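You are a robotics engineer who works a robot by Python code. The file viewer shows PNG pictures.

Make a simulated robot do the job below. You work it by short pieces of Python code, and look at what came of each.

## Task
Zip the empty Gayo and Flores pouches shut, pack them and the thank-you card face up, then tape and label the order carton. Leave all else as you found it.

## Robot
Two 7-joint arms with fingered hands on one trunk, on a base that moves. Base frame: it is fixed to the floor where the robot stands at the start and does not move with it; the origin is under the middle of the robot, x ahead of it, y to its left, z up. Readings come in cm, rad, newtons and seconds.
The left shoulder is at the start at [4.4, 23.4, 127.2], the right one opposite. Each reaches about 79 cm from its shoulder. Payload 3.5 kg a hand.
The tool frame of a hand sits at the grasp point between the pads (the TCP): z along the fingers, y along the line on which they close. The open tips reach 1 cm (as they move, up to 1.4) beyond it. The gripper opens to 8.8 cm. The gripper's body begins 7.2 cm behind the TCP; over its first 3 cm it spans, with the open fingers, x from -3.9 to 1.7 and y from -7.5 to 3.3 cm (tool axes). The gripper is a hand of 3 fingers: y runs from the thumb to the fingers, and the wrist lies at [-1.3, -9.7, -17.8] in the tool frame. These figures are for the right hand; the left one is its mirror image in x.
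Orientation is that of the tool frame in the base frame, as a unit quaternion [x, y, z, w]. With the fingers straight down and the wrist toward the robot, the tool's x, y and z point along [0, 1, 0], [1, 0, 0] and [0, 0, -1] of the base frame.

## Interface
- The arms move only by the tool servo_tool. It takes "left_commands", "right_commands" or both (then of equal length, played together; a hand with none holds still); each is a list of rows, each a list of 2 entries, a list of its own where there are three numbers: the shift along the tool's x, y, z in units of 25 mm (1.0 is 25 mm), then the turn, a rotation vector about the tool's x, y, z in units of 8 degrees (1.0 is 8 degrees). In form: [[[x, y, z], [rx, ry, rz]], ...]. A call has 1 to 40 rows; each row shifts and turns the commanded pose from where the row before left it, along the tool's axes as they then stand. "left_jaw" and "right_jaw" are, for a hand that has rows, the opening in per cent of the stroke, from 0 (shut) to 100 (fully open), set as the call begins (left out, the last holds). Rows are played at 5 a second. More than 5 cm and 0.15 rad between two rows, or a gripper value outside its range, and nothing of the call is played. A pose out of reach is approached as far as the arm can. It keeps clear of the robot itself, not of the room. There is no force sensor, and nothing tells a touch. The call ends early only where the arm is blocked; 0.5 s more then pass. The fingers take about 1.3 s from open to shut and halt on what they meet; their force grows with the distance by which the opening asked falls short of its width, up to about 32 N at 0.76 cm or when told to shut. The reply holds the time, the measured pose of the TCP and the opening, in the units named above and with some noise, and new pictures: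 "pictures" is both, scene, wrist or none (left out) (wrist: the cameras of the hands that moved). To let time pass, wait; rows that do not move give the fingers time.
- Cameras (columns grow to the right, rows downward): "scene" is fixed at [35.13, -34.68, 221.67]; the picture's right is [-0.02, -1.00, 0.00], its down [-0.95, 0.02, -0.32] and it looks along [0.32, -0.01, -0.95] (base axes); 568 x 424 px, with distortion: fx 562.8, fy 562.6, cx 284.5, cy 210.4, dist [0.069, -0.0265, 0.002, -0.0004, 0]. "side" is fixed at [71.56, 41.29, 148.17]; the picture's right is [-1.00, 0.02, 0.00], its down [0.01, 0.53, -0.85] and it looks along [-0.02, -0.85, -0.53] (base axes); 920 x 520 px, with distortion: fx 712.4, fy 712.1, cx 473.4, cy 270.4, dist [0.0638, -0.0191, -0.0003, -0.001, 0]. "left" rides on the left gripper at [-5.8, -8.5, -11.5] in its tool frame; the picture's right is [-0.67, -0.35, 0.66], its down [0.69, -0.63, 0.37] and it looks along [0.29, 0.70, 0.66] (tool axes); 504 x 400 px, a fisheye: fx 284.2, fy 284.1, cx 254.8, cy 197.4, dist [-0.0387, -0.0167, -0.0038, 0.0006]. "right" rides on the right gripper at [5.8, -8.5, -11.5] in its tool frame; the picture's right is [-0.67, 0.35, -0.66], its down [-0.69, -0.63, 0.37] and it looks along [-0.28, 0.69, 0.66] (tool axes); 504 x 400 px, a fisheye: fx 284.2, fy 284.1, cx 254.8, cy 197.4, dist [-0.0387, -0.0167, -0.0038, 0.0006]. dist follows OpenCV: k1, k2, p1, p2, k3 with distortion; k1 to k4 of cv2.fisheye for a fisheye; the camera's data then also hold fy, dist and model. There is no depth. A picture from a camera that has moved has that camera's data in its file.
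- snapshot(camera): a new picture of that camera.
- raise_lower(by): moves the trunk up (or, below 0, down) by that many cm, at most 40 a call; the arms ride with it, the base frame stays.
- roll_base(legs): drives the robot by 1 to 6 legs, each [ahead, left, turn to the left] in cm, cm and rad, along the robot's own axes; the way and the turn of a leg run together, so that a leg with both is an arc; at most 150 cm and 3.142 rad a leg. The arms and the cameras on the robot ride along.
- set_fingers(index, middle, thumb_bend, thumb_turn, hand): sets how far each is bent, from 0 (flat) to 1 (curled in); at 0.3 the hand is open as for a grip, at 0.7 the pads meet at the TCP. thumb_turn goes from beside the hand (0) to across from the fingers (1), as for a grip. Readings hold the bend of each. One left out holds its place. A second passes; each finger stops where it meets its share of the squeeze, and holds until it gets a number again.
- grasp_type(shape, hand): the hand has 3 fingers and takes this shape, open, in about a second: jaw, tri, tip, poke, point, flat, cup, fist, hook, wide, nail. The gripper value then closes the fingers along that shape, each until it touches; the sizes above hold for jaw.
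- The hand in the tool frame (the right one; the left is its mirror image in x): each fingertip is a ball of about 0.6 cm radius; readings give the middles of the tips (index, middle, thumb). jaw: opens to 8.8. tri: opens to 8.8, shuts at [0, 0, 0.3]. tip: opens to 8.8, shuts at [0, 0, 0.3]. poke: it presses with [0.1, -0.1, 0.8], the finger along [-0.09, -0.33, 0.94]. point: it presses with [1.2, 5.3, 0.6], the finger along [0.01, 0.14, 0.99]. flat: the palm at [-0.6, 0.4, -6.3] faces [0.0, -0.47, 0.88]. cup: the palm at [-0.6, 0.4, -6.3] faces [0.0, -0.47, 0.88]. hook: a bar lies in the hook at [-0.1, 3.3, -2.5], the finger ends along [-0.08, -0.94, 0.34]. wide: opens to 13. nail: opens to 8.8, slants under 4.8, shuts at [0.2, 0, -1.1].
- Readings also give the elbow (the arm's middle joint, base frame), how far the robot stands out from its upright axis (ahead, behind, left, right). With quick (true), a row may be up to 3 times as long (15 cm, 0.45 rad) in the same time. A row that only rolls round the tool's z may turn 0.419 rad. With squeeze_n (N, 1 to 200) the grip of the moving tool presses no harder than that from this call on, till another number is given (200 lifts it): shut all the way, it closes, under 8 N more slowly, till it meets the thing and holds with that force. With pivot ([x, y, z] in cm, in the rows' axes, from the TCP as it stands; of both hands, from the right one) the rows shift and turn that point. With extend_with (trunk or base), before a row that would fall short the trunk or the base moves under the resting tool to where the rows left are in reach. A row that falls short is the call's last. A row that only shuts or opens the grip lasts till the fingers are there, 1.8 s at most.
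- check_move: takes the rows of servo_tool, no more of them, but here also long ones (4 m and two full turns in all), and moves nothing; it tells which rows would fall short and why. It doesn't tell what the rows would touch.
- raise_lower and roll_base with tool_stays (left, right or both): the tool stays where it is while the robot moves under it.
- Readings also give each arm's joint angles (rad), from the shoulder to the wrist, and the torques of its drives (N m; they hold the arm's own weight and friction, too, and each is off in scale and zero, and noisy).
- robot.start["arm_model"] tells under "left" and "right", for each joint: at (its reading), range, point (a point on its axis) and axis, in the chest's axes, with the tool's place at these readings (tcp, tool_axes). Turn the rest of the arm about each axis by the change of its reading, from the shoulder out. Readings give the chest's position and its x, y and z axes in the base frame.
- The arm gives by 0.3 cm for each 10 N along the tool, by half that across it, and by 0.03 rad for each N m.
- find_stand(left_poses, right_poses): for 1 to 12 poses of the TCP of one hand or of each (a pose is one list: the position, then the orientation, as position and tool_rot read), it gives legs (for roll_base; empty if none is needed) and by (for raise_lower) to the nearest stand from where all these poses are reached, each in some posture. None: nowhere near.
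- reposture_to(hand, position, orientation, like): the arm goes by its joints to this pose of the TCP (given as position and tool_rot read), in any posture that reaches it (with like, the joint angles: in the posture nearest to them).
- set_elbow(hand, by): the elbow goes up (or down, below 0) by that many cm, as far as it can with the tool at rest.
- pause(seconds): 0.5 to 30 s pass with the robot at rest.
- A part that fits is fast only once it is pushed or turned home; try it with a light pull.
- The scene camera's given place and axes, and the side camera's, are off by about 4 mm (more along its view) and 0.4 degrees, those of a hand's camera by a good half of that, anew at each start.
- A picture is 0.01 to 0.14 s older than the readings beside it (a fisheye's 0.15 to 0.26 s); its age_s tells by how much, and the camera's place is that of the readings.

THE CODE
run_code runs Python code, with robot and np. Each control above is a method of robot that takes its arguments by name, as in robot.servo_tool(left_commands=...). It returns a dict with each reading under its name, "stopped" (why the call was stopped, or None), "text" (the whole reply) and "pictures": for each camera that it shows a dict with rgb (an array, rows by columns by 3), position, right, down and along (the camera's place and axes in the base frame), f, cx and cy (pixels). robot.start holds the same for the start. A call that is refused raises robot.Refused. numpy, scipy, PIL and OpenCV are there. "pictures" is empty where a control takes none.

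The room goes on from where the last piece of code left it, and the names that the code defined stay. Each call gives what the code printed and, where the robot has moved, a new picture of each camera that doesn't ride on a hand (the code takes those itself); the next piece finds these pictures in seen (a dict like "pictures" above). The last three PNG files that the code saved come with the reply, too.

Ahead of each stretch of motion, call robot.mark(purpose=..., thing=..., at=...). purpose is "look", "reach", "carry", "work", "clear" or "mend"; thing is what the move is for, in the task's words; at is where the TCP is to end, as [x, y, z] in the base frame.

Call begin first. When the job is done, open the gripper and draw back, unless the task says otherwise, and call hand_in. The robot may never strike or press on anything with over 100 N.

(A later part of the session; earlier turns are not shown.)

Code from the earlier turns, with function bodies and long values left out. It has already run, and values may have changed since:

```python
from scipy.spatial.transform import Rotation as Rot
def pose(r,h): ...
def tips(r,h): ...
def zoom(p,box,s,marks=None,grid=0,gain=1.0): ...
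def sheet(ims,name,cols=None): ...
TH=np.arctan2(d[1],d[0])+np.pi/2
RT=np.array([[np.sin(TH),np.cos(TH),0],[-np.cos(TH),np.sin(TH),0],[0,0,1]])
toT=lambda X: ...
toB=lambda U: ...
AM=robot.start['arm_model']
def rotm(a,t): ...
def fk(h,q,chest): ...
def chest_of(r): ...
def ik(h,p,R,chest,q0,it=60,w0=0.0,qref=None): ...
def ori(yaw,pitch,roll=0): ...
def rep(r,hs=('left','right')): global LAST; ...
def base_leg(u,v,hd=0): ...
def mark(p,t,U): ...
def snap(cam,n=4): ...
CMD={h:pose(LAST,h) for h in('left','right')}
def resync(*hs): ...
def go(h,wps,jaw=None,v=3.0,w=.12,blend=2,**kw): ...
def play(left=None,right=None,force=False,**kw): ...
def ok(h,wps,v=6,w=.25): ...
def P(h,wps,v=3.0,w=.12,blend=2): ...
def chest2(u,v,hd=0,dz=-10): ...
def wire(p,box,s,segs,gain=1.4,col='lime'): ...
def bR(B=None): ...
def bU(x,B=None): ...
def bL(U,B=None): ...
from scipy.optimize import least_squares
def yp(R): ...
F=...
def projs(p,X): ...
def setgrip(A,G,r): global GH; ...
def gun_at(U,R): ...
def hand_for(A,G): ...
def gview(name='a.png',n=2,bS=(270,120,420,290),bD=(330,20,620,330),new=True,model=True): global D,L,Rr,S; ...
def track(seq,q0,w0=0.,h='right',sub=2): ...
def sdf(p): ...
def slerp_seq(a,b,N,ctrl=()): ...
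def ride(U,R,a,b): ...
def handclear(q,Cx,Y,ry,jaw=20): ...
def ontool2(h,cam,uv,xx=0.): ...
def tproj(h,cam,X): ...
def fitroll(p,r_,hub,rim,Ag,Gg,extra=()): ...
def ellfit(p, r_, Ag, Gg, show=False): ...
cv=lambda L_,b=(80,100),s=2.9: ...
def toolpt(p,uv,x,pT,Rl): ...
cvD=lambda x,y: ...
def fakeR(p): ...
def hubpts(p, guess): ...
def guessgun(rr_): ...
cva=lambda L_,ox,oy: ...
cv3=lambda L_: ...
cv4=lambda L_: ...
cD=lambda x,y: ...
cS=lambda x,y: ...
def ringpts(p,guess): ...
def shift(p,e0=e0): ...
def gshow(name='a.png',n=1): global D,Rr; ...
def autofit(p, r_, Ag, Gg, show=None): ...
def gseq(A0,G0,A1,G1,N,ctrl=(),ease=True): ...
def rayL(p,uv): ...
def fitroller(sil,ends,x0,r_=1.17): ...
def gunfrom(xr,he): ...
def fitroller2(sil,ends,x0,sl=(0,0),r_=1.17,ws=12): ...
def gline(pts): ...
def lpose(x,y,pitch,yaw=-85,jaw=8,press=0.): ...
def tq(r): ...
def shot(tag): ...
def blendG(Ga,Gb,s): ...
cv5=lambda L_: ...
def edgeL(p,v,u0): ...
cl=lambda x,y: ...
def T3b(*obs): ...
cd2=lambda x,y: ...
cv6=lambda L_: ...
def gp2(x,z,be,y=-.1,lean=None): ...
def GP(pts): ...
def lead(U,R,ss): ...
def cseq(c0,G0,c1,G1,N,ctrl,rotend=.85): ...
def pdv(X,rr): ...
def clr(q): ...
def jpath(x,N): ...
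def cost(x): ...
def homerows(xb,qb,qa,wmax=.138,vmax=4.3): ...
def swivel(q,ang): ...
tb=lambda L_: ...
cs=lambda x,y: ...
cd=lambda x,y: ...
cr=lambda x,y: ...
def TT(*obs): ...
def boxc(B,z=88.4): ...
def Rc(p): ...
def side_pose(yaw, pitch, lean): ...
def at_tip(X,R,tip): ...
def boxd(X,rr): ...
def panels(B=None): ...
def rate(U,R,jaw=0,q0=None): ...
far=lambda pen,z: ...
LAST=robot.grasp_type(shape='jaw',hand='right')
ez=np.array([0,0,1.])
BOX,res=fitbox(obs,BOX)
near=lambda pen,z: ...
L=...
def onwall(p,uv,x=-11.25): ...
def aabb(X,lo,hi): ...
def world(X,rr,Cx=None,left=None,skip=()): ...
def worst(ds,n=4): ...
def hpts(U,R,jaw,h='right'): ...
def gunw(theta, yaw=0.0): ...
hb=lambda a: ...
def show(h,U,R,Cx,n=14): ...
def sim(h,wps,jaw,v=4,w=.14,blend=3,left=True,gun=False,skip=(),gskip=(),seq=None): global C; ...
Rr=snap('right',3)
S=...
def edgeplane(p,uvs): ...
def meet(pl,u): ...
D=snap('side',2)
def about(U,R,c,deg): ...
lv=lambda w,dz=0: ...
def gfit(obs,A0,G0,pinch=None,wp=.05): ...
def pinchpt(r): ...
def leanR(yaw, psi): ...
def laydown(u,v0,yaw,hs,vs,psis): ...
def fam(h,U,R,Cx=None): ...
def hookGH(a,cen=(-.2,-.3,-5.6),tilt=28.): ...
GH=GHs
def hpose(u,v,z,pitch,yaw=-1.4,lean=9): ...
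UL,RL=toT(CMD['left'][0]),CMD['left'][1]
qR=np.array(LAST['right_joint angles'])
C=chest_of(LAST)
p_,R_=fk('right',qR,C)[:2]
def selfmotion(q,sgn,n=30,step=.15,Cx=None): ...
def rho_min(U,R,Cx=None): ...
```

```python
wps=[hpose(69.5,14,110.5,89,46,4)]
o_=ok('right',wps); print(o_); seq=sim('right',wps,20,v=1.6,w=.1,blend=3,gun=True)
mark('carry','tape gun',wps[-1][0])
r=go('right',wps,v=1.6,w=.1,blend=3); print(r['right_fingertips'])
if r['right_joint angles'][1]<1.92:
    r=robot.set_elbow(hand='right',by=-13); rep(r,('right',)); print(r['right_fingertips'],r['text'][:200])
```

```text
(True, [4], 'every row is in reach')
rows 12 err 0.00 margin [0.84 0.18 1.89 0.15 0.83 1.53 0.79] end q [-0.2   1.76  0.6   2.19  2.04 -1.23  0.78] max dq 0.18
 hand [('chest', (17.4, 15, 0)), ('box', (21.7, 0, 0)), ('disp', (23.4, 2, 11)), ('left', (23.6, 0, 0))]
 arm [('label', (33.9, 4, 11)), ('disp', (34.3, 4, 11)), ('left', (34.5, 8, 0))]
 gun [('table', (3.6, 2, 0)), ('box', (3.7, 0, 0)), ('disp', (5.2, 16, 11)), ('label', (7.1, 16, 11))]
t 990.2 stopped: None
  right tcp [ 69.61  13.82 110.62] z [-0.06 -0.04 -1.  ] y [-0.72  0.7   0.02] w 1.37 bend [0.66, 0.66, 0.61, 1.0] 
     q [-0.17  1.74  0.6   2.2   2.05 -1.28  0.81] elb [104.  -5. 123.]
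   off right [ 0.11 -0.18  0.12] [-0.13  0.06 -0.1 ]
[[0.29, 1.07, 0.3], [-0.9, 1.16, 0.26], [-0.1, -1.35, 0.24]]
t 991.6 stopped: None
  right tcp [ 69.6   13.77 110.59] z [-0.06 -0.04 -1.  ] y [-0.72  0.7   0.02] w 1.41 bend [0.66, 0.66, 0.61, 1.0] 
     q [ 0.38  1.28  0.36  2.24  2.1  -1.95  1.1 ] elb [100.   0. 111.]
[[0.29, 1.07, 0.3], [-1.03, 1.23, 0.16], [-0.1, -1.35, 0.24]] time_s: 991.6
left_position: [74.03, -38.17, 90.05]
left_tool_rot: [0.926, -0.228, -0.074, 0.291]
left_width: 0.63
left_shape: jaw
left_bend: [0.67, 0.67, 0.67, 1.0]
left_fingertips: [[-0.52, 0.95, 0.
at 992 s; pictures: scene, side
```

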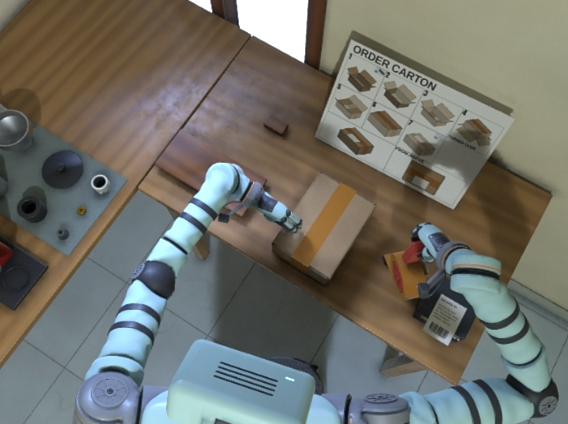

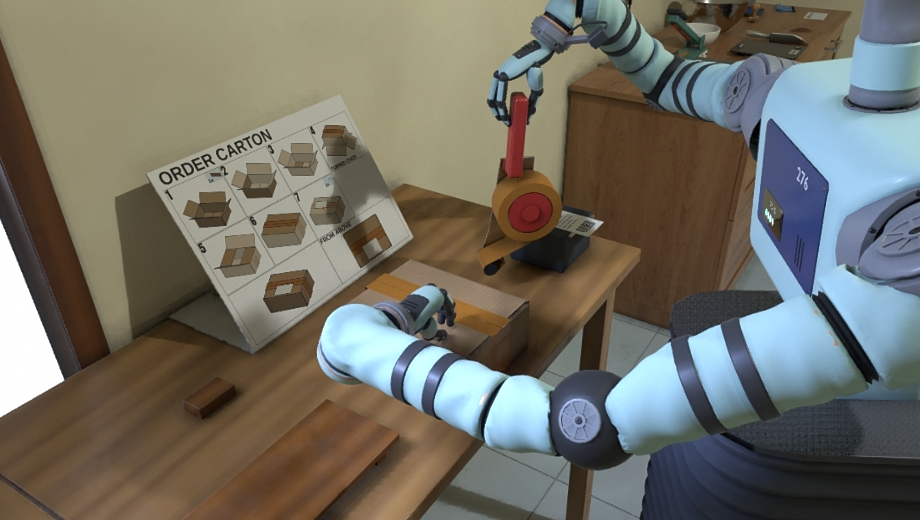

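```python
q=np.array(LAST['right_joint angles']); ql=np.array(LAST['left_joint angles']); good=True
for s in np.linspace(0,1,7):
    Cx=chest2(60.07+(54-60.07)*s,-36.37+(-48.5+36.37)*s,29.24-38.24*s,-8)
    ql,el,_=ik('left',toB(UL),RL,Cx,ql,it=20,w0=.05); q,e,_=ik('right',CMD['right'][0],CMD['right'][1],Cx,q,it=20,w0=.05); print(round(el,2),ql.round(2),round(e,2),q.round(2)); good&=(e<.2 and el<.2)
leg=base_leg(54,-48.5,-9); print(leg)
if good:
    mark('carry','tape gun',toT(CMD['right'][0]))
    r=robot.roll_base(legs=[leg],tool_stays='both'); rep(r); print(r['right_fingertips'])
    x,y,a=r['robot x, y, heading']; print(toT([x,y,0]),np.degrees(a-TH)); C=chest_of(LAST)
    for h in('left','right'): print(h,'off',(pose(LAST,h)[0]-CMD[h][0])@RT)
```

```text
0.0 [ 1.05  0.14 -0.48  0.8   2.37 -1.79 -0.99] 0.0 [ 0.34  1.31  0.37  2.23  2.09 -1.89  1.05]
0.0 [ 0.98  0.2  -0.41  0.89  2.32 -1.76 -0.95] 0.0 [ 0.62  1.31  0.04  2.09  2.03 -1.79  0.93]
0.0 [ 0.92  0.27 -0.33  0.97  2.28 -1.74 -0.91] 0.0 [ 0.88  1.2  -0.21  1.93  1.99 -1.77  0.82]
0.0 [ 0.85  0.33 -0.25  1.04  2.25 -1.72 -0.88] 0.0 [ 1.06  1.04 -0.36  1.75  1.95 -1.78  0.71]
0.0 [ 0.79  0.4  -0.17  1.09  2.22 -1.7  -0.86] 0.0 [ 1.21  0.87 -0.45  1.53  1.91 -1.79  0.58]
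0.0 [ 0.72  0.46 -0.08  1.14  2.21 -1.69 -0.84] 0.0 [ 1.35  0.68 -0.5   1.27  1.87 -1.77  0.41]
0.0 [ 0.65  0.51  0.01  1.17  2.21 -1.68 -0.83] 0.0 [ 1.5   0.47 -0.52  0.92  1.82 -1.73  0.19]
[-11.079055070945275, 8.248874591251191, -0.6674555102963311]
t 997.3 stopped: None
  left tcp [41.98  9.65 89.95] z [ 0.57  0.06 -0.82] y [0.81 0.09 0.57] w 0.67 bend [0.67, 0.67, 0.67, 1.0] 
     q [ 0.67  0.68 -0.24  1.19  2.38 -1.47 -0.93] elb [ 18. -19.  99.]
  right tcp [ 68.91  14.31 110.63] z [-0.07 -0.03 -1.  ] y [-0.73  0.69  0.03] w 1.35 bend [0.65, 0.65, 0.6, 1.0] 
     q [ 1.47  0.4  -0.35  0.94  1.71 -1.84  0.23] elb [ 85. -16. 115.]
[[0.65, 1.21, 0.27], [-0.95, 1.36, 0.24], [-0.18, -1.5, 0.26]]
[ 54.48 -48.56   0.  ] -8.400943387364647
left off [-0.6   0.17  0.48]
right off [-0.59  0.31  0.13]
at 997 s; pictures: scene, side
```

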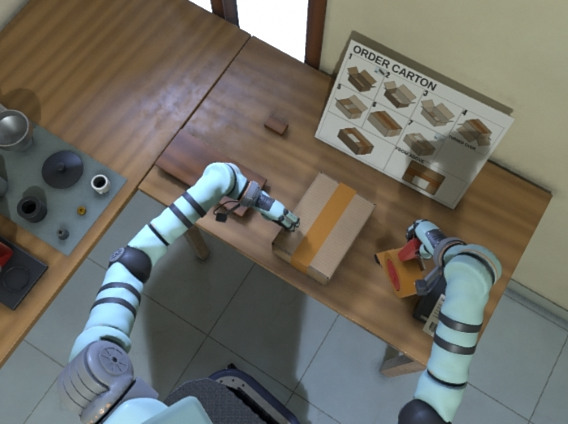

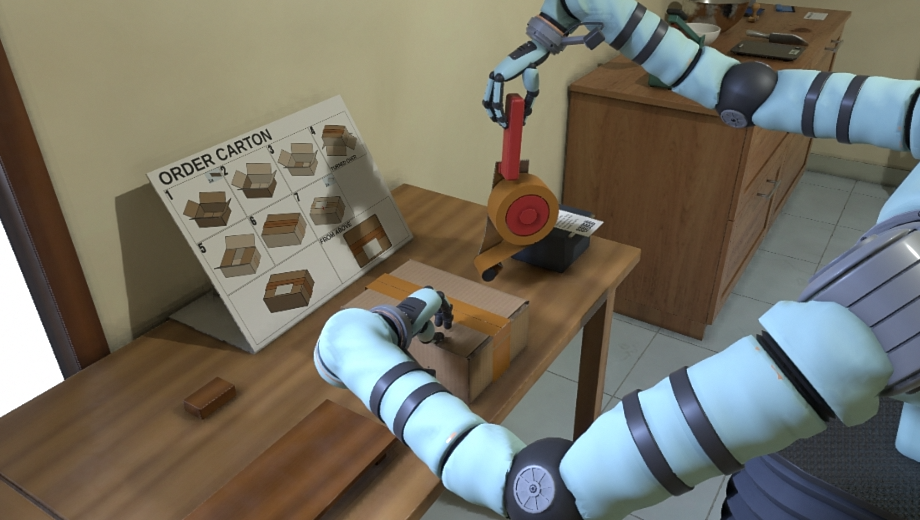

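```python
resync('right'); pl_,Rl_=pose(LAST,'left'); CMD['left']=(pl_-np.array([0,0,.45]),Rl_)
gview('a.png',n=3,bS=(260,160,460,330),bD=(430,70,630,300))
Xc=boxc(BOX,88.2)
sheet([zoom(S,(260,160,390,290),7,grid=10,gain=1.5,marks=projs(S,Xc)),zoom(D,(330,250,540,410),4.4,grid=10,gain=1.6,marks=projs(D,Xc)),zoom(L,(230,130,470,360),3.8,grid=20,gain=1.7,marks=projs(L,Xc))],'b.png',2)
print(bL(toT(tips(LAST,'left')[2])))
```

```text
[-5.93  7.14 89.11]
at 997 s; pictures: a.png, b.png
```

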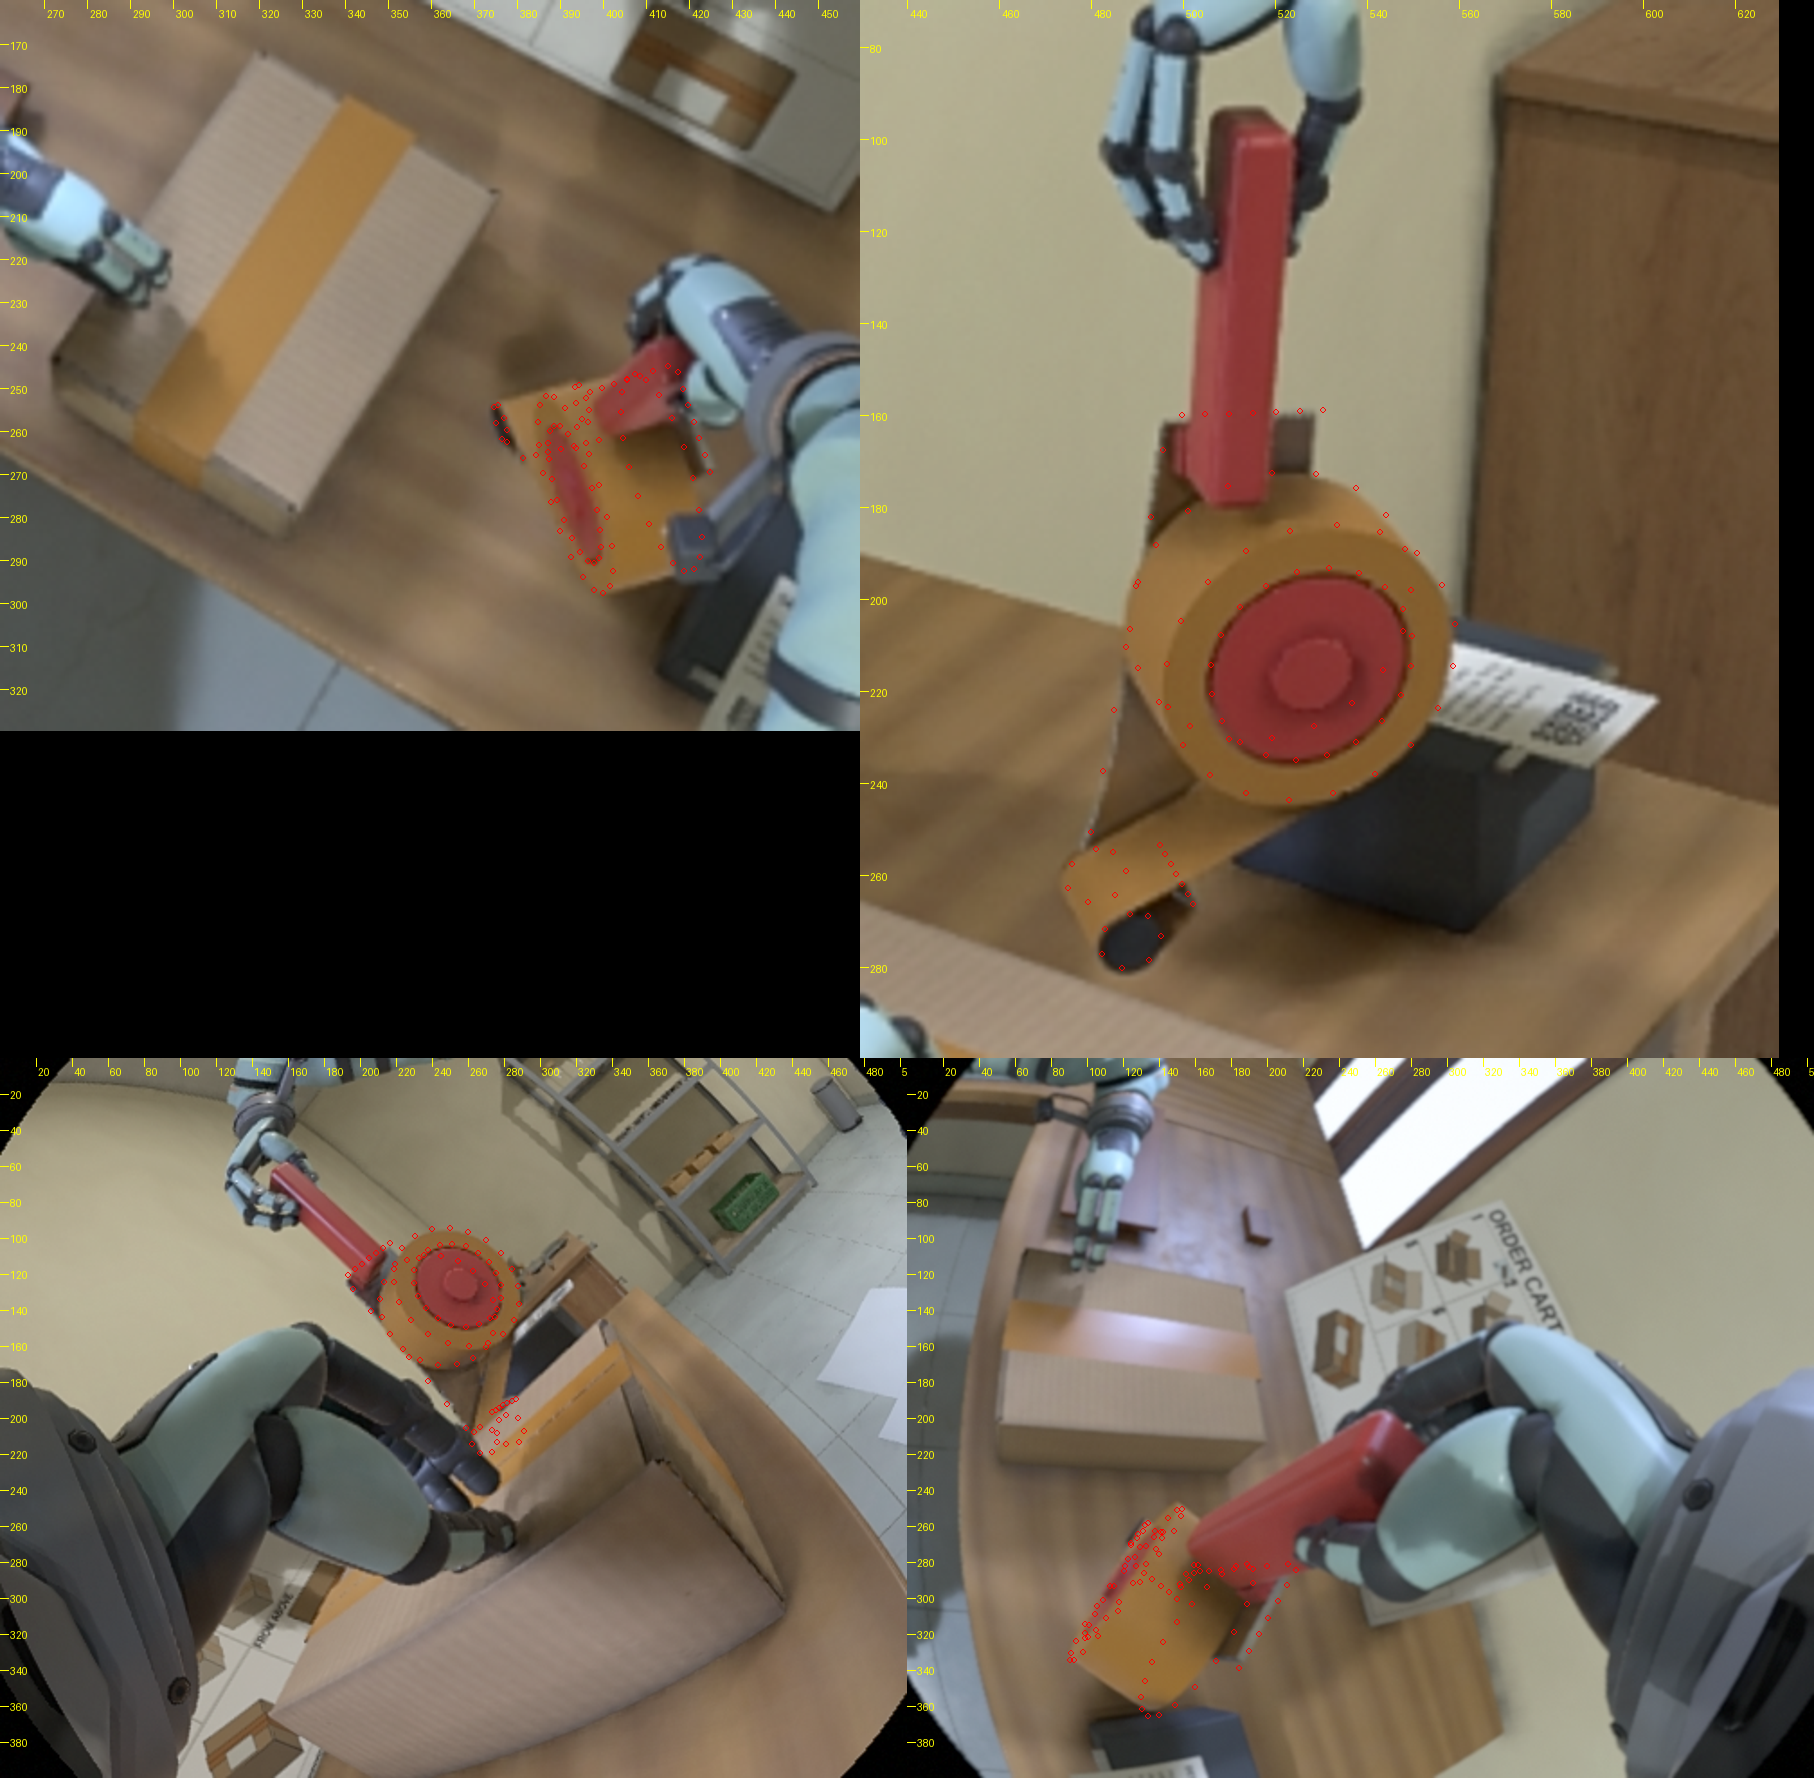

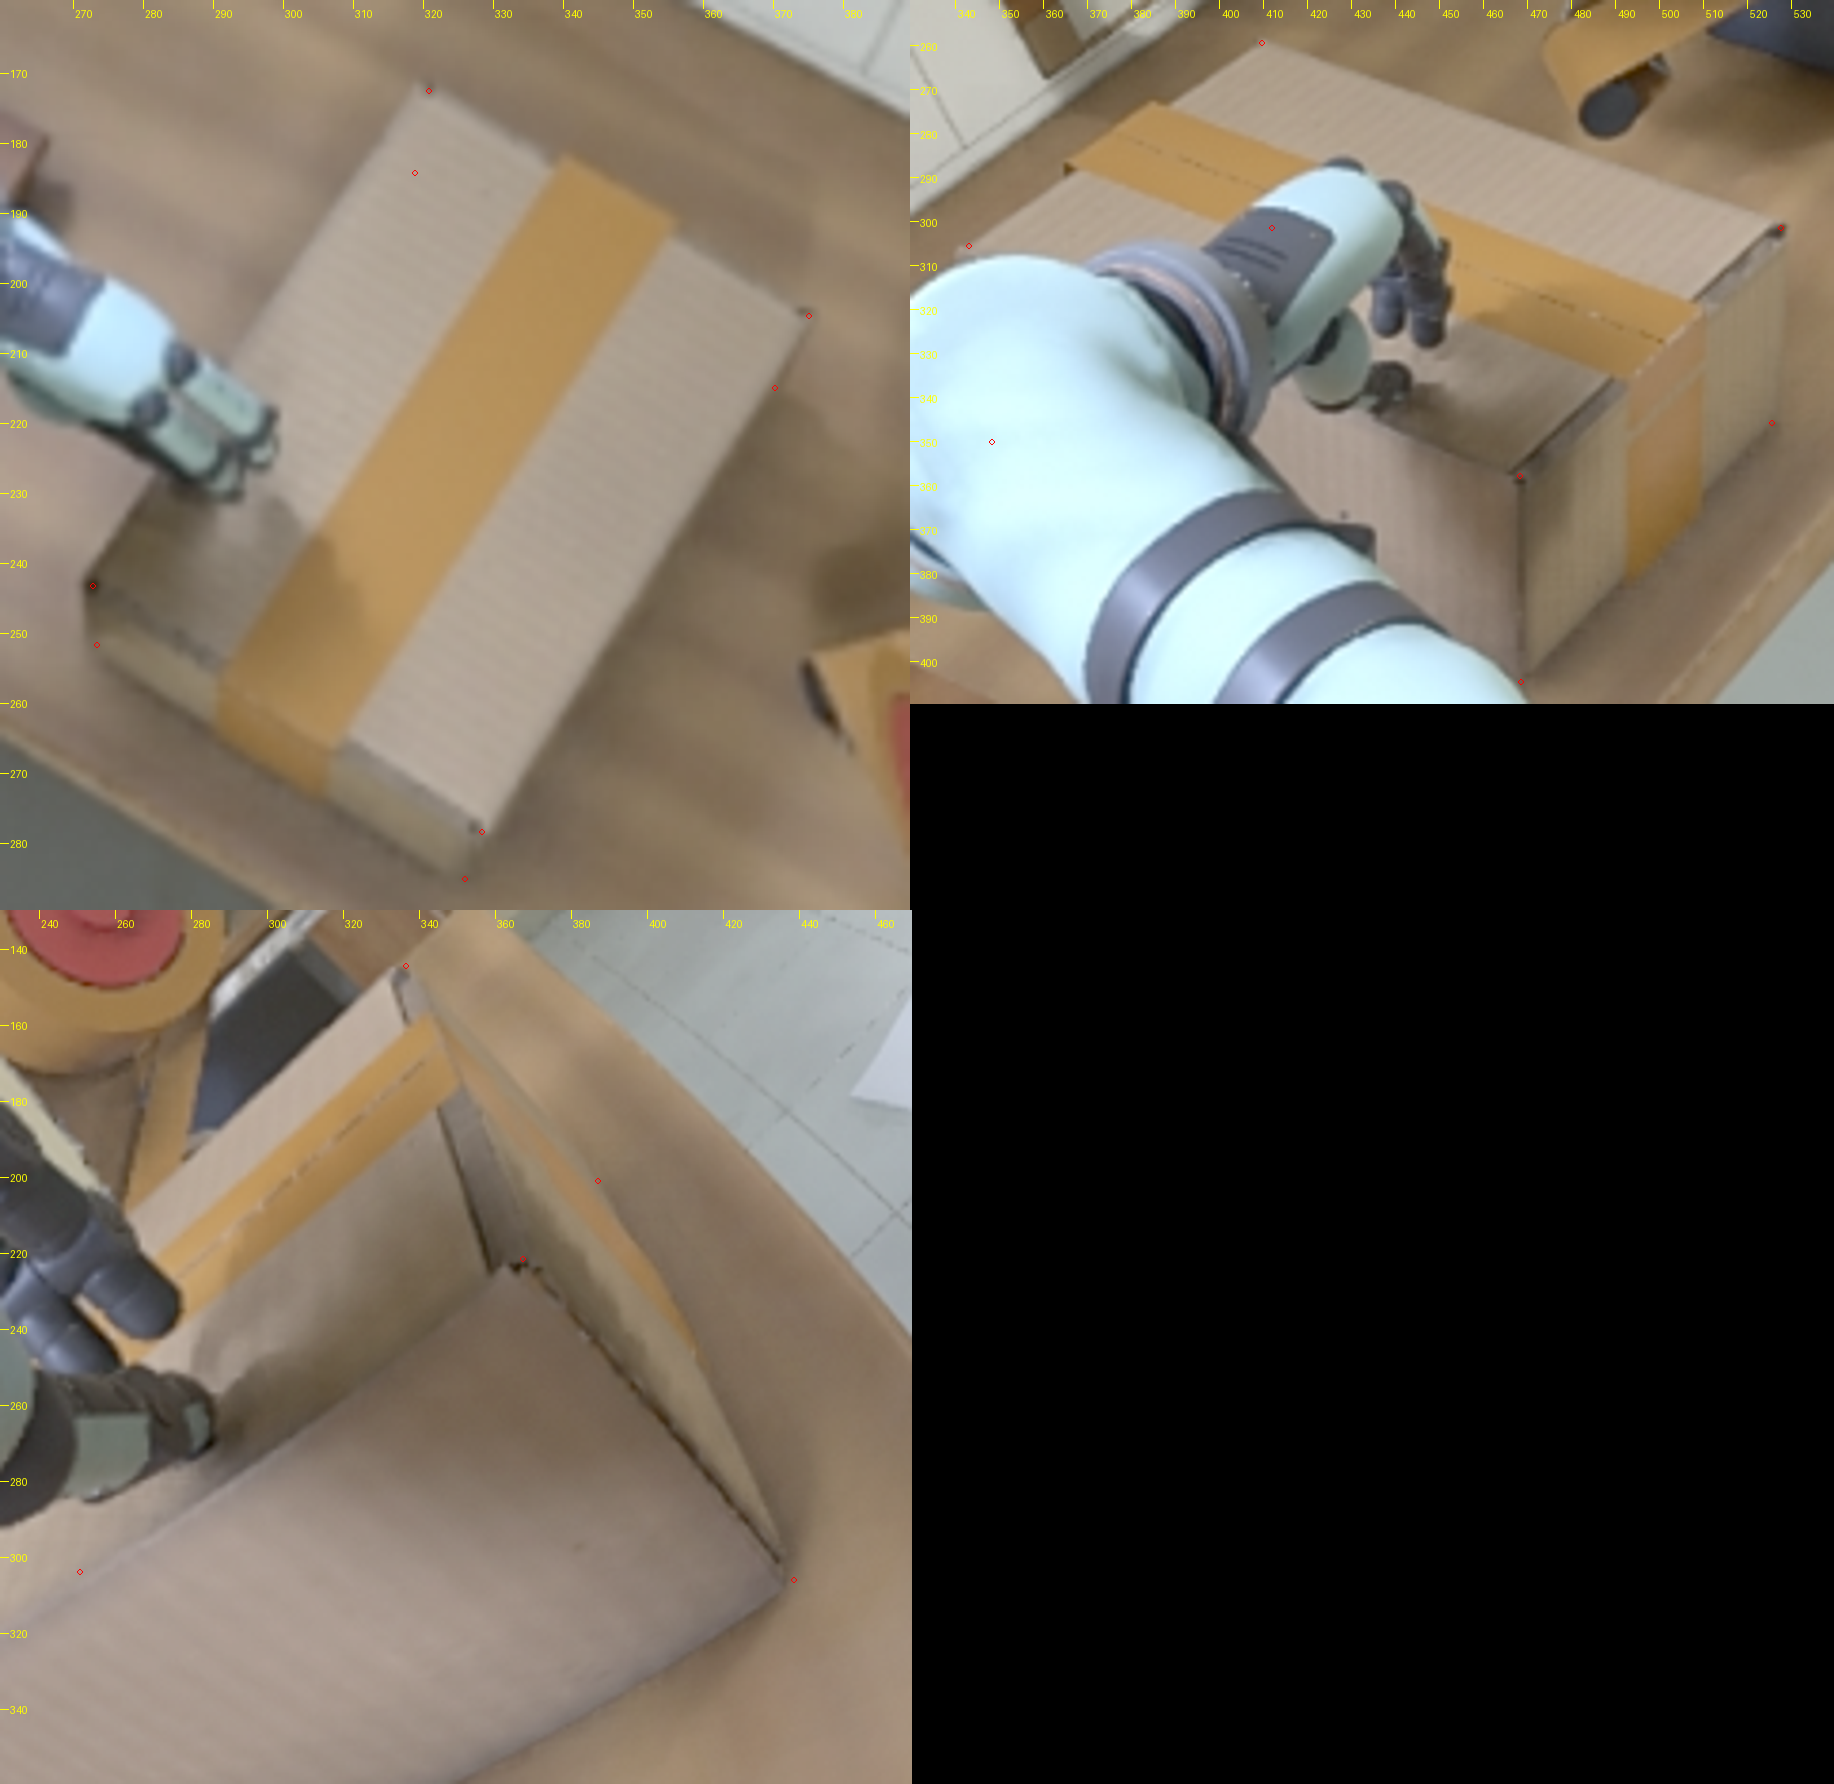

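```python
PP=pinchpt(LAST); p,R=pose(LAST,'right'); A0,G0=gun_at(toT(p),R)
HUB=(11,5.15,-2.7)
A,G,res=gfit([(D,(488.9,275),'rt'),(D,(528,216.5),HUB),(D,(528.5,160.2),'pc2'),(D,(495.9,162),'pc1'),(D,(515.2,96.5),(29.3,.55,0),.7),(S,(377,258.8),'rt'),(S,(394.2,274.7),HUB,.7),(L,(256,125),HUB,.5),(Rr,(182,334),'pc2',.5)],A0,G0,PP)
print(A,A0,G.round(3),res,'pinch in gun',((PP-A)@G).round(2)); setgrip(A,G,LAST); print(GH)
def gunr(th):   # reverse run: travel away from the robot, handle th degrees from vertical toward the robot
    t=np.radians(th); ex=bR(BOX)[:,0]; a=-ex*np.sin(t)+ez*np.cos(t); b=-ex*np.cos(t)-ez*np.sin(t); return np.c_[a,b,np.cross(a,b)]
def rp(x,z,th,dp=0.,y=.25):
    U,R=hand_for(bU([x,y,z]),gunr(th)); pin=np.array([-.15,-.1,.25]); Pn=U+(RT.T@R)@pin
    R2=rotm(RT@bR(BOX)[:,1],np.radians(-dp))@R
    return Pn-(RT.T@R2)@pin,R2
for a in [(-14,82.8,9),(-12.45,82.6,9,25),(-12.45,89.3,9,22),(-3,89.1,0,10),(-3,89.1,45,-12)]:
    U,R=rp(*a); print(a,U.round(1),yp(R))
wps=[(np.array([63,0.5,110.]),ori(18,88)@rotm([0,1,0],.06)),rp(-16.5,83.4,8,y=-5),rp(-14.2,82.8,9)]
run=[rp(-12.45,82.6,9),rp(-12.45,82.6,9,25),rp(-12.45,89.3,9,22),rp(-3,89.1,0,10),rp(-3,89.1,45,-12)]
print(ok('right',wps+run)); seq=sim('right',wps,20,v=1.8,w=.1,blend=3,gun=True); sim('right',wps+run,20,v=3,w=.12,blend=1);
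```

```text
[65.48 17.05 85.2 ] [65.44 16.83 85.34] [[ 0.09  0.75  0.65]
 [-0.1  -0.65  0.76]
 [ 0.99 -0.14  0.02]] [-0.6 -0.   0.6 -0.3  0.5 -0.5  1.  -0.2 -0.1  1.4 -0.5 -0.6 -1.4  0.4  0.4  0.2  1.2  0.8  0.8] pinch in gun [25.52  1.07  0.82]
(array([-1.46,  3.72, 25.49]), array([[ 0.08, -0.06, -1.  ],
       [-0.11, -1.  ,  0.05],
       [-0.99,  0.11, -0.09]]))
(-14, 82.8, 9) [ 48.6  -3.8 108.1] (np.float64(-3.8), np.float64(87.3))
(-12.45, 82.6, 9, 25) [ 48.7  -2.3 107.9] (np.float64(-1.3), np.float64(62.1))
(-12.45, 89.3, 9, 22) [ 48.7  -2.3 114.6] (np.float64(-1.6), np.float64(65.2))
(-3, 89.1, 0, 10) [ 49.   11.2 114.9] (np.float64(-3.7), np.float64(86.3))
(-3, 89.1, 45, -12) [ 48.6  -6.7 106.7] (np.float64(-1.4), np.float64(63.1))
(True, [3, 5, 6, 7, 9, 11, 14, 18], 'every row is in reach')
rows 21 err 0.00 margin [1.   0.8  1.2  0.52 1.14 0.95 0.63] end q [ 1.97  0.43 -1.37  1.79  1.7  -1.77  2.35] max dq 0.15
 hand [('left', (15.8, 0, 20)), ('chest', (17.5, 15, 16)), ('box', (19.8, 1, 20)), ('disp', (23.8, 2, 0))]
 arm [('left', (22.0, 8, 20)), ('label', (27.5, 0, 3)), ('disp', (29.8, 0, 3))]
 gun [('box', (0.4, 0, 11)), ('table', (1.7, 0, 20)), ('disp', (5.7, 16, 0)), ('label', (7.7, 16, 0))]
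rows 30 err 0.00 margin [0.98 0.67 1.06 0.44 1.12 0.72 0.11] end q [ 1.96  0.33 -1.5   2.07  1.43 -2.15  2.89] max dq 0.25
 hand [('chest', (9.4, 15, 29)), ('left', (12.2, 17, 29)), ('box', (19.3, 1, 12)), ('disp', (23.9, 2, 0))]
 arm [('left', (14.6, 8, 29)), ('label', (27.3, 0, 1)), ('disp', (29.6, 0, 1))]
at 997 s; pictures: scene, side
```

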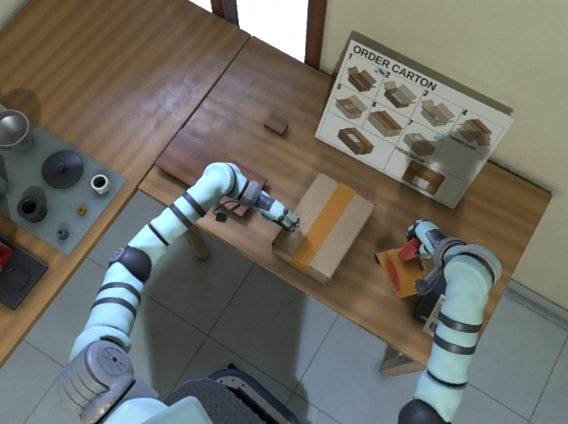

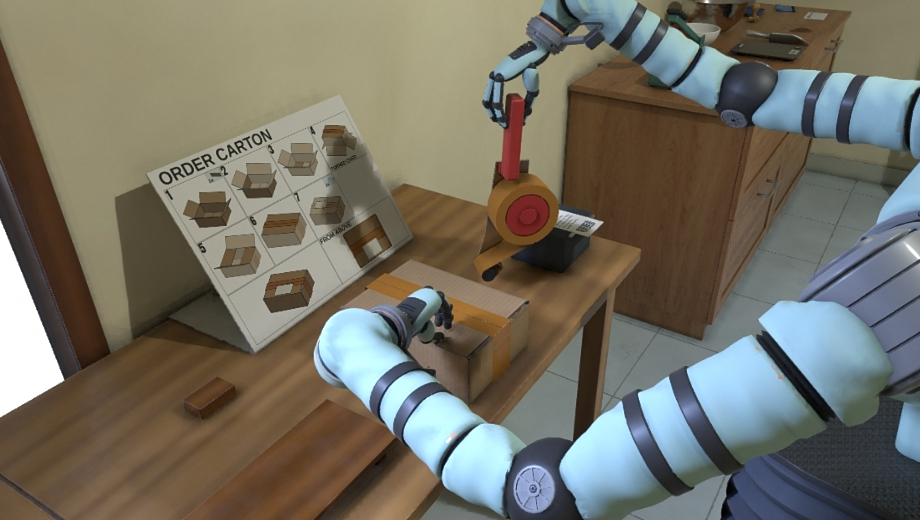

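```python
def hbox(A,G,a0=17.2,a1=29.3,wb=.9,wc=1.65):
    cs=lambda a,sb,sc: A+G@np.array([a,hb(a)+sb*wb,sc*wc]); o=[]
    for sb in(1,-1):
        for sc in(1,-1): o.append((cs(a0,sb,sc),cs(a1,sb,sc)))
        o+=[(cs(a0,sb,1),cs(a0,sb,-1)),(cs(a1,sb,1),cs(a1,sb,-1))]
    return o
Rr=snap('right',4)
T_=[toT(t) for t in tips(LAST,'right')]
im1=wire(Rr,(140,170,310,320),5.4,hbox(A,G),1.6); 
im2=zoom(Rr,(140,170,310,320),5.4,marks=projs(Rr,T_),gain=1.6,grid=10)
im3=wire(D,(475,80,545,190),7.5,hbox(A,G),1.3); im4=zoom(D,(475,80,545,190),7.5,marks=projs(D,T_),gain=1.3)
im5=zoom(L,(115,40,215,130),7.5,marks=projs(L,T_),gain=1.4)
sheet([im1,im2],'a.png'); sheet([im3,im4,im5],'b.png')
print([((t-A)@G).round(2) for t in T_])
```

```text
[array([25.43, -0.29,  0.07]), array([25.31, -0.35,  1.67]), array([25.67,  2.46,  0.77])]
at 997 s; pictures: a.png, b.png
```

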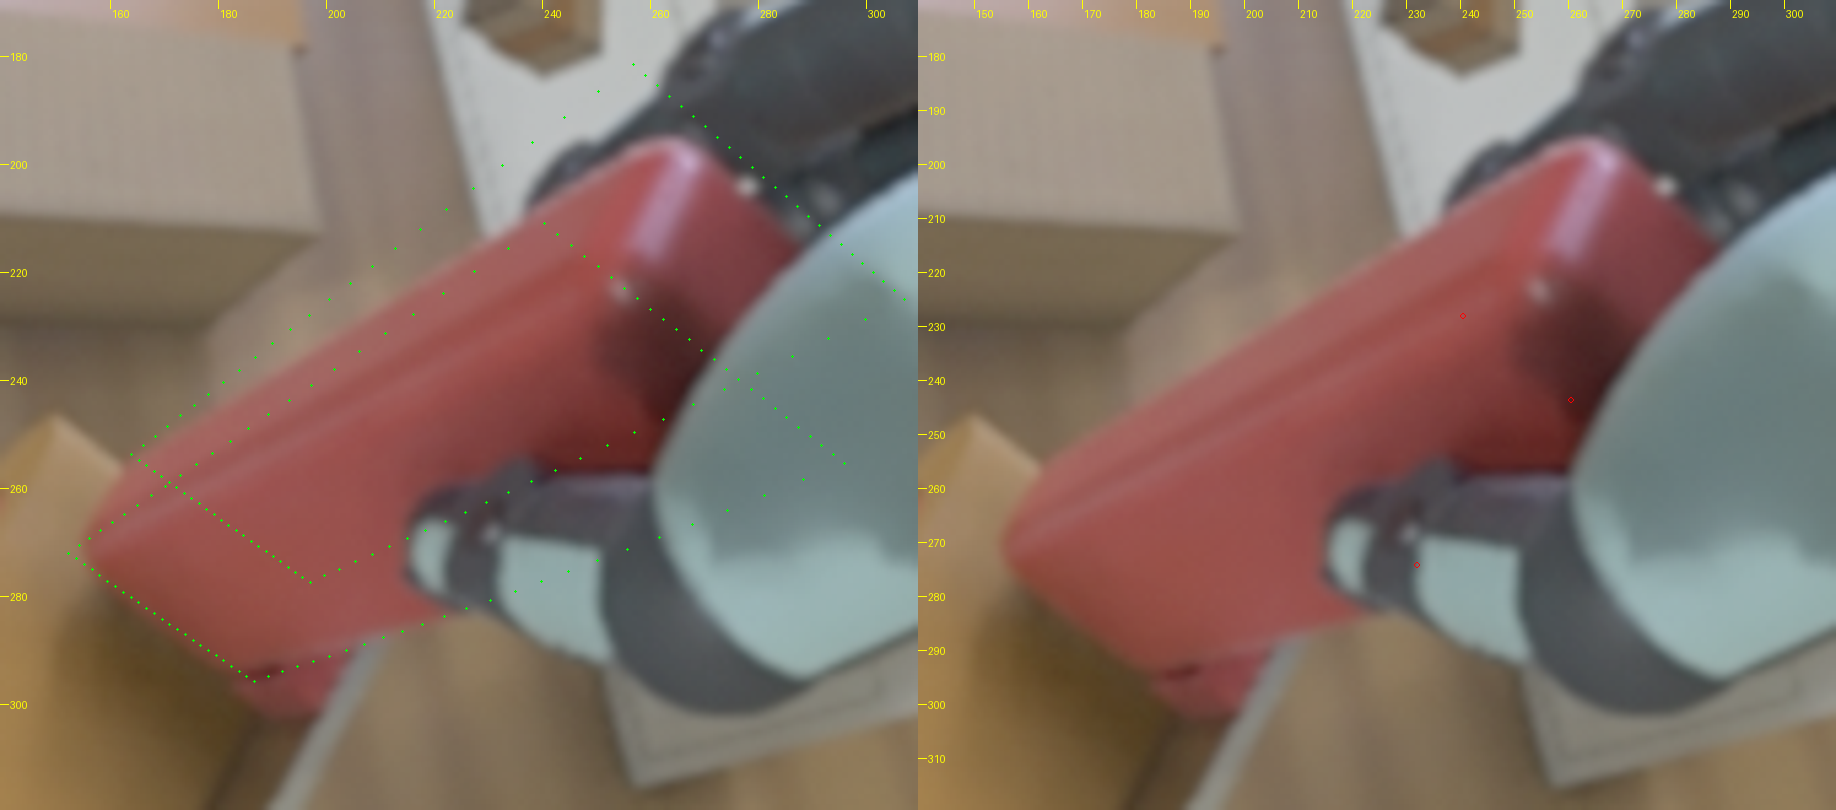

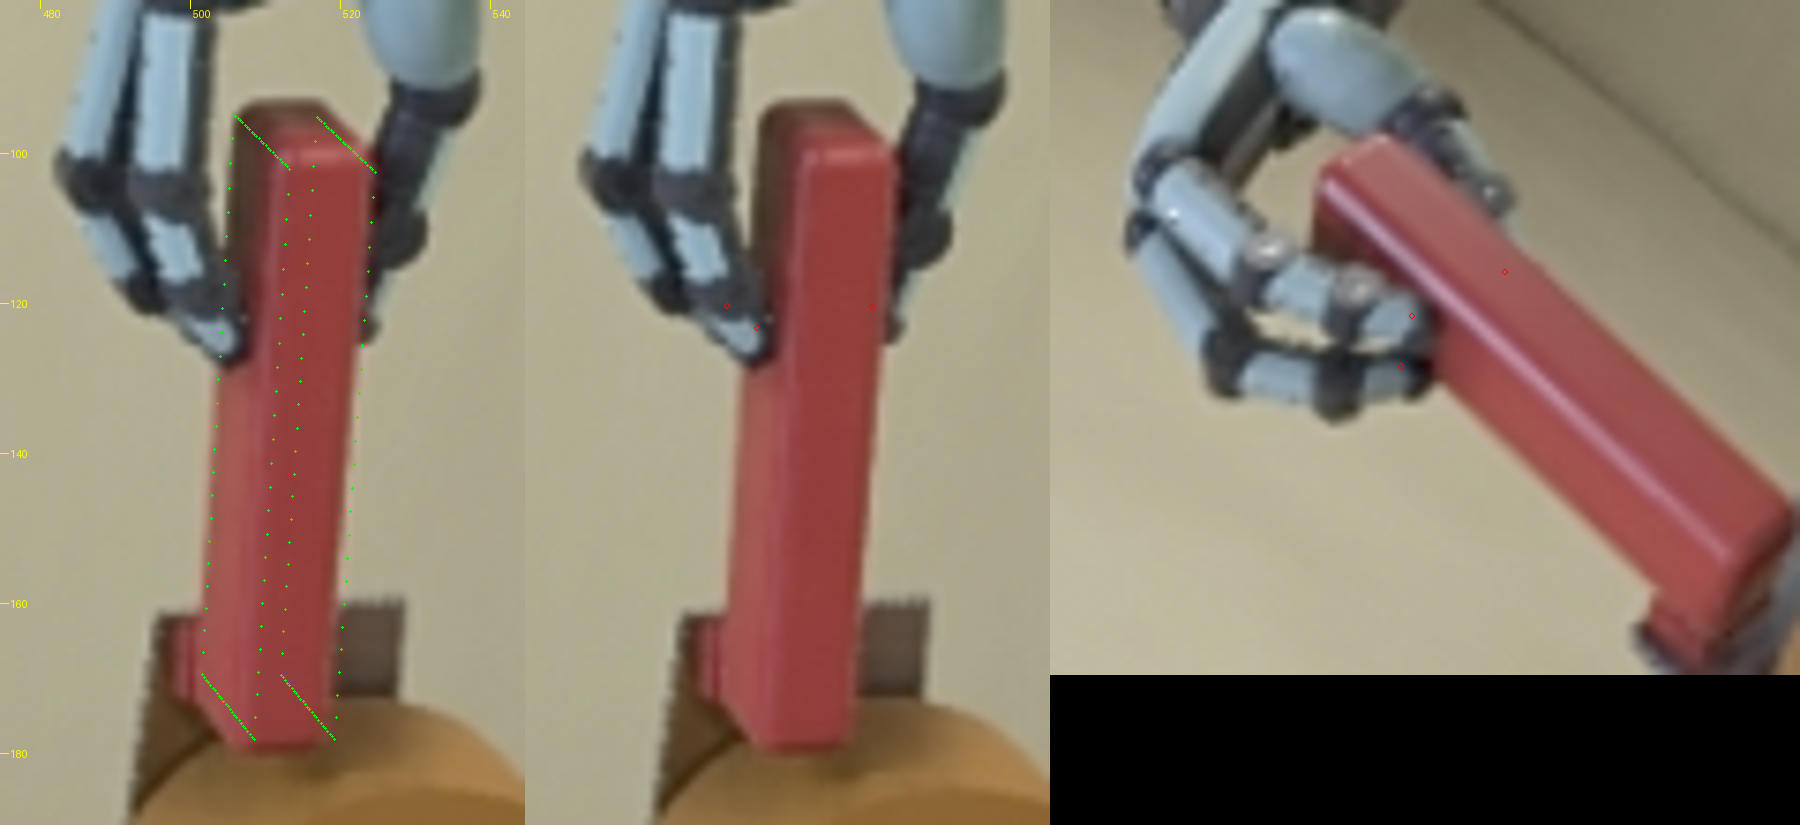

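```python
def gfit2(obs,A0,G0,pinch,pc=.3,wp=.05):
    def mk(x):
        G=Rot.from_rotvec(x[3:]/10).as_matrix()@G0; return A0+G0@[20,1,0]+x[:3]-G@[20,1,0],G
    def f(x):
        A,G=mk(x); o=[]
        for p,uv,k,*w in obs:
            X=np.array(F[k] if isinstance(k,str) else k,float); o+=list((w[0] if w else 1.)*(projs(p,A+np.atleast_2d(X)@G.T)[0]-uv))
        l=(pinch-A)@G; o+=[6*(l[1]-hb(l[0])),6*(l[2]-pc)]
        return np.r_[o,wp*x]
    s=least_squares(f,np.zeros(6)); return mk(s.x)+(s.fun[:-6].round(1),)
A,G,res=gfit2([(D,(488.9,275),'rt'),(D,(528,216.5),HUB),(D,(528.5,160.2),'pc2'),(D,(495.9,162),'pc1'),(S,(377,258.8),'rt'),(S,(394.2,274.7),HUB,.7),(L,(256,125),HUB,.5),(Rr,(182,334),'pc2',.3)],A0,G0,PP)
print(A,G.round(3),res,((PP-A)@G).round(2)); setgrip(A,G,LAST); print(GH)
wps=[(np.array([65,0,110.]),ori(20,88)@rotm([0,1,0],.06)),rp(-17.5,83.6,8,y=-7),rp(-16,83,8,y=-1.5),rp(-14.2,82.9,9)]
o_=ok('right',wps); print(o_); seq=sim('right',wps,20,v=1.8,w=.1,blend=3,gun=True)
UL0=toT(CMD['left'][0]); UL2,RL2=lpose(-5.5,6.4,55,press=-.5); print(UL0,UL2)
pl=P('left',[(UL0+[0,0,1.3],CMD['left'][1],.6),(UL2,RL2,.5)],w=.1,blend=1)
if o_[0]:
    mark('carry','tape gun',wps[-1][0])
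    r=play(left=pl,right=tb(seq),force=True); print(r['right_fingertips'])
    gview('a.png',n=3,bS=(250,215,380,345),bD=(450,130,680,410))
```

```text
[65.64 17.03 85.03] [[ 0.09  0.74  0.67]
 [-0.09 -0.66  0.75]
 [ 0.99 -0.13  0.  ]] [-0.3  0.2  0.3 -0.3  0.3 -0.2  0.6  0.1 -0.1 -0.3 -1.   0.3  0.4  0.6  1.2  1.2  0.8  0.3] [25.68  1.08  0.35]
(array([-1.57,  3.59, 25.65]), array([[ 0.07, -0.03, -1.  ],
       [-0.1 , -1.  ,  0.03],
       [-0.99,  0.1 , -0.07]]))
(True, [3, 5, 6, 7], 'every row is in reach')
rows 23 err 0.00 margin [0.96 0.8  1.17 0.45 1.11 0.96 0.62] end q [ 2.01  0.41 -1.4   1.78  1.71 -1.73  2.32] max dq 0.15
 hand [('left', (15.8, 0, 22)), ('chest', (16.5, 15, 17)), ('box', (20.1, 1, 22)), ('disp', (23.8, 2, 0))]
 arm [('left', (21.6, 8, 22)), ('label', (27.5, 0, 3)), ('disp', (29.8, 0, 3))]
 gun [('box', (1.8, 0, 22)), ('table', (1.8, 0, 22)), ('disp', (5.4, 16, 0)), ('label', (7.5, 16, 0))]
[41.98  9.65 89.5 ] [42.74  9.89 90.39]
t 1003.0 stopped: None
  left tcp [42.87  9.84 91.02] z [ 0.58  0.05 -0.82] y [0.81 0.07 0.58] w 0.65 bend [0.67, 0.67, 0.67, 1.0] 
     q [ 0.7   0.68 -0.24  1.19  2.38 -1.49 -0.92] elb [ 18. -19.  99.]
  right tcp [ 48.24  -4.17 108.46] z [-0.07  0.06 -1.  ] y [0.05 1.   0.05] w 1.37 bend [0.65, 0.64, 0.6, 1.0] 
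     q [ 1.68  0.28 -1.04  1.77  1.69 -2.26  2.4 ] elb [ 78. -15. 119.]
   off left [ 0.13 -0.04  0.63] [ 0.25 -0.34  0.13]
   off right [ 0.08 -0.17  0.09] [-0.11 -0.08 -0.21]
[[0.46, 1.27, 0.36], [-0.96, 1.39, 0.31], [-0.18, -1.5, 0.26]]
at 1003 s; pictures: scene, side, a.png
```

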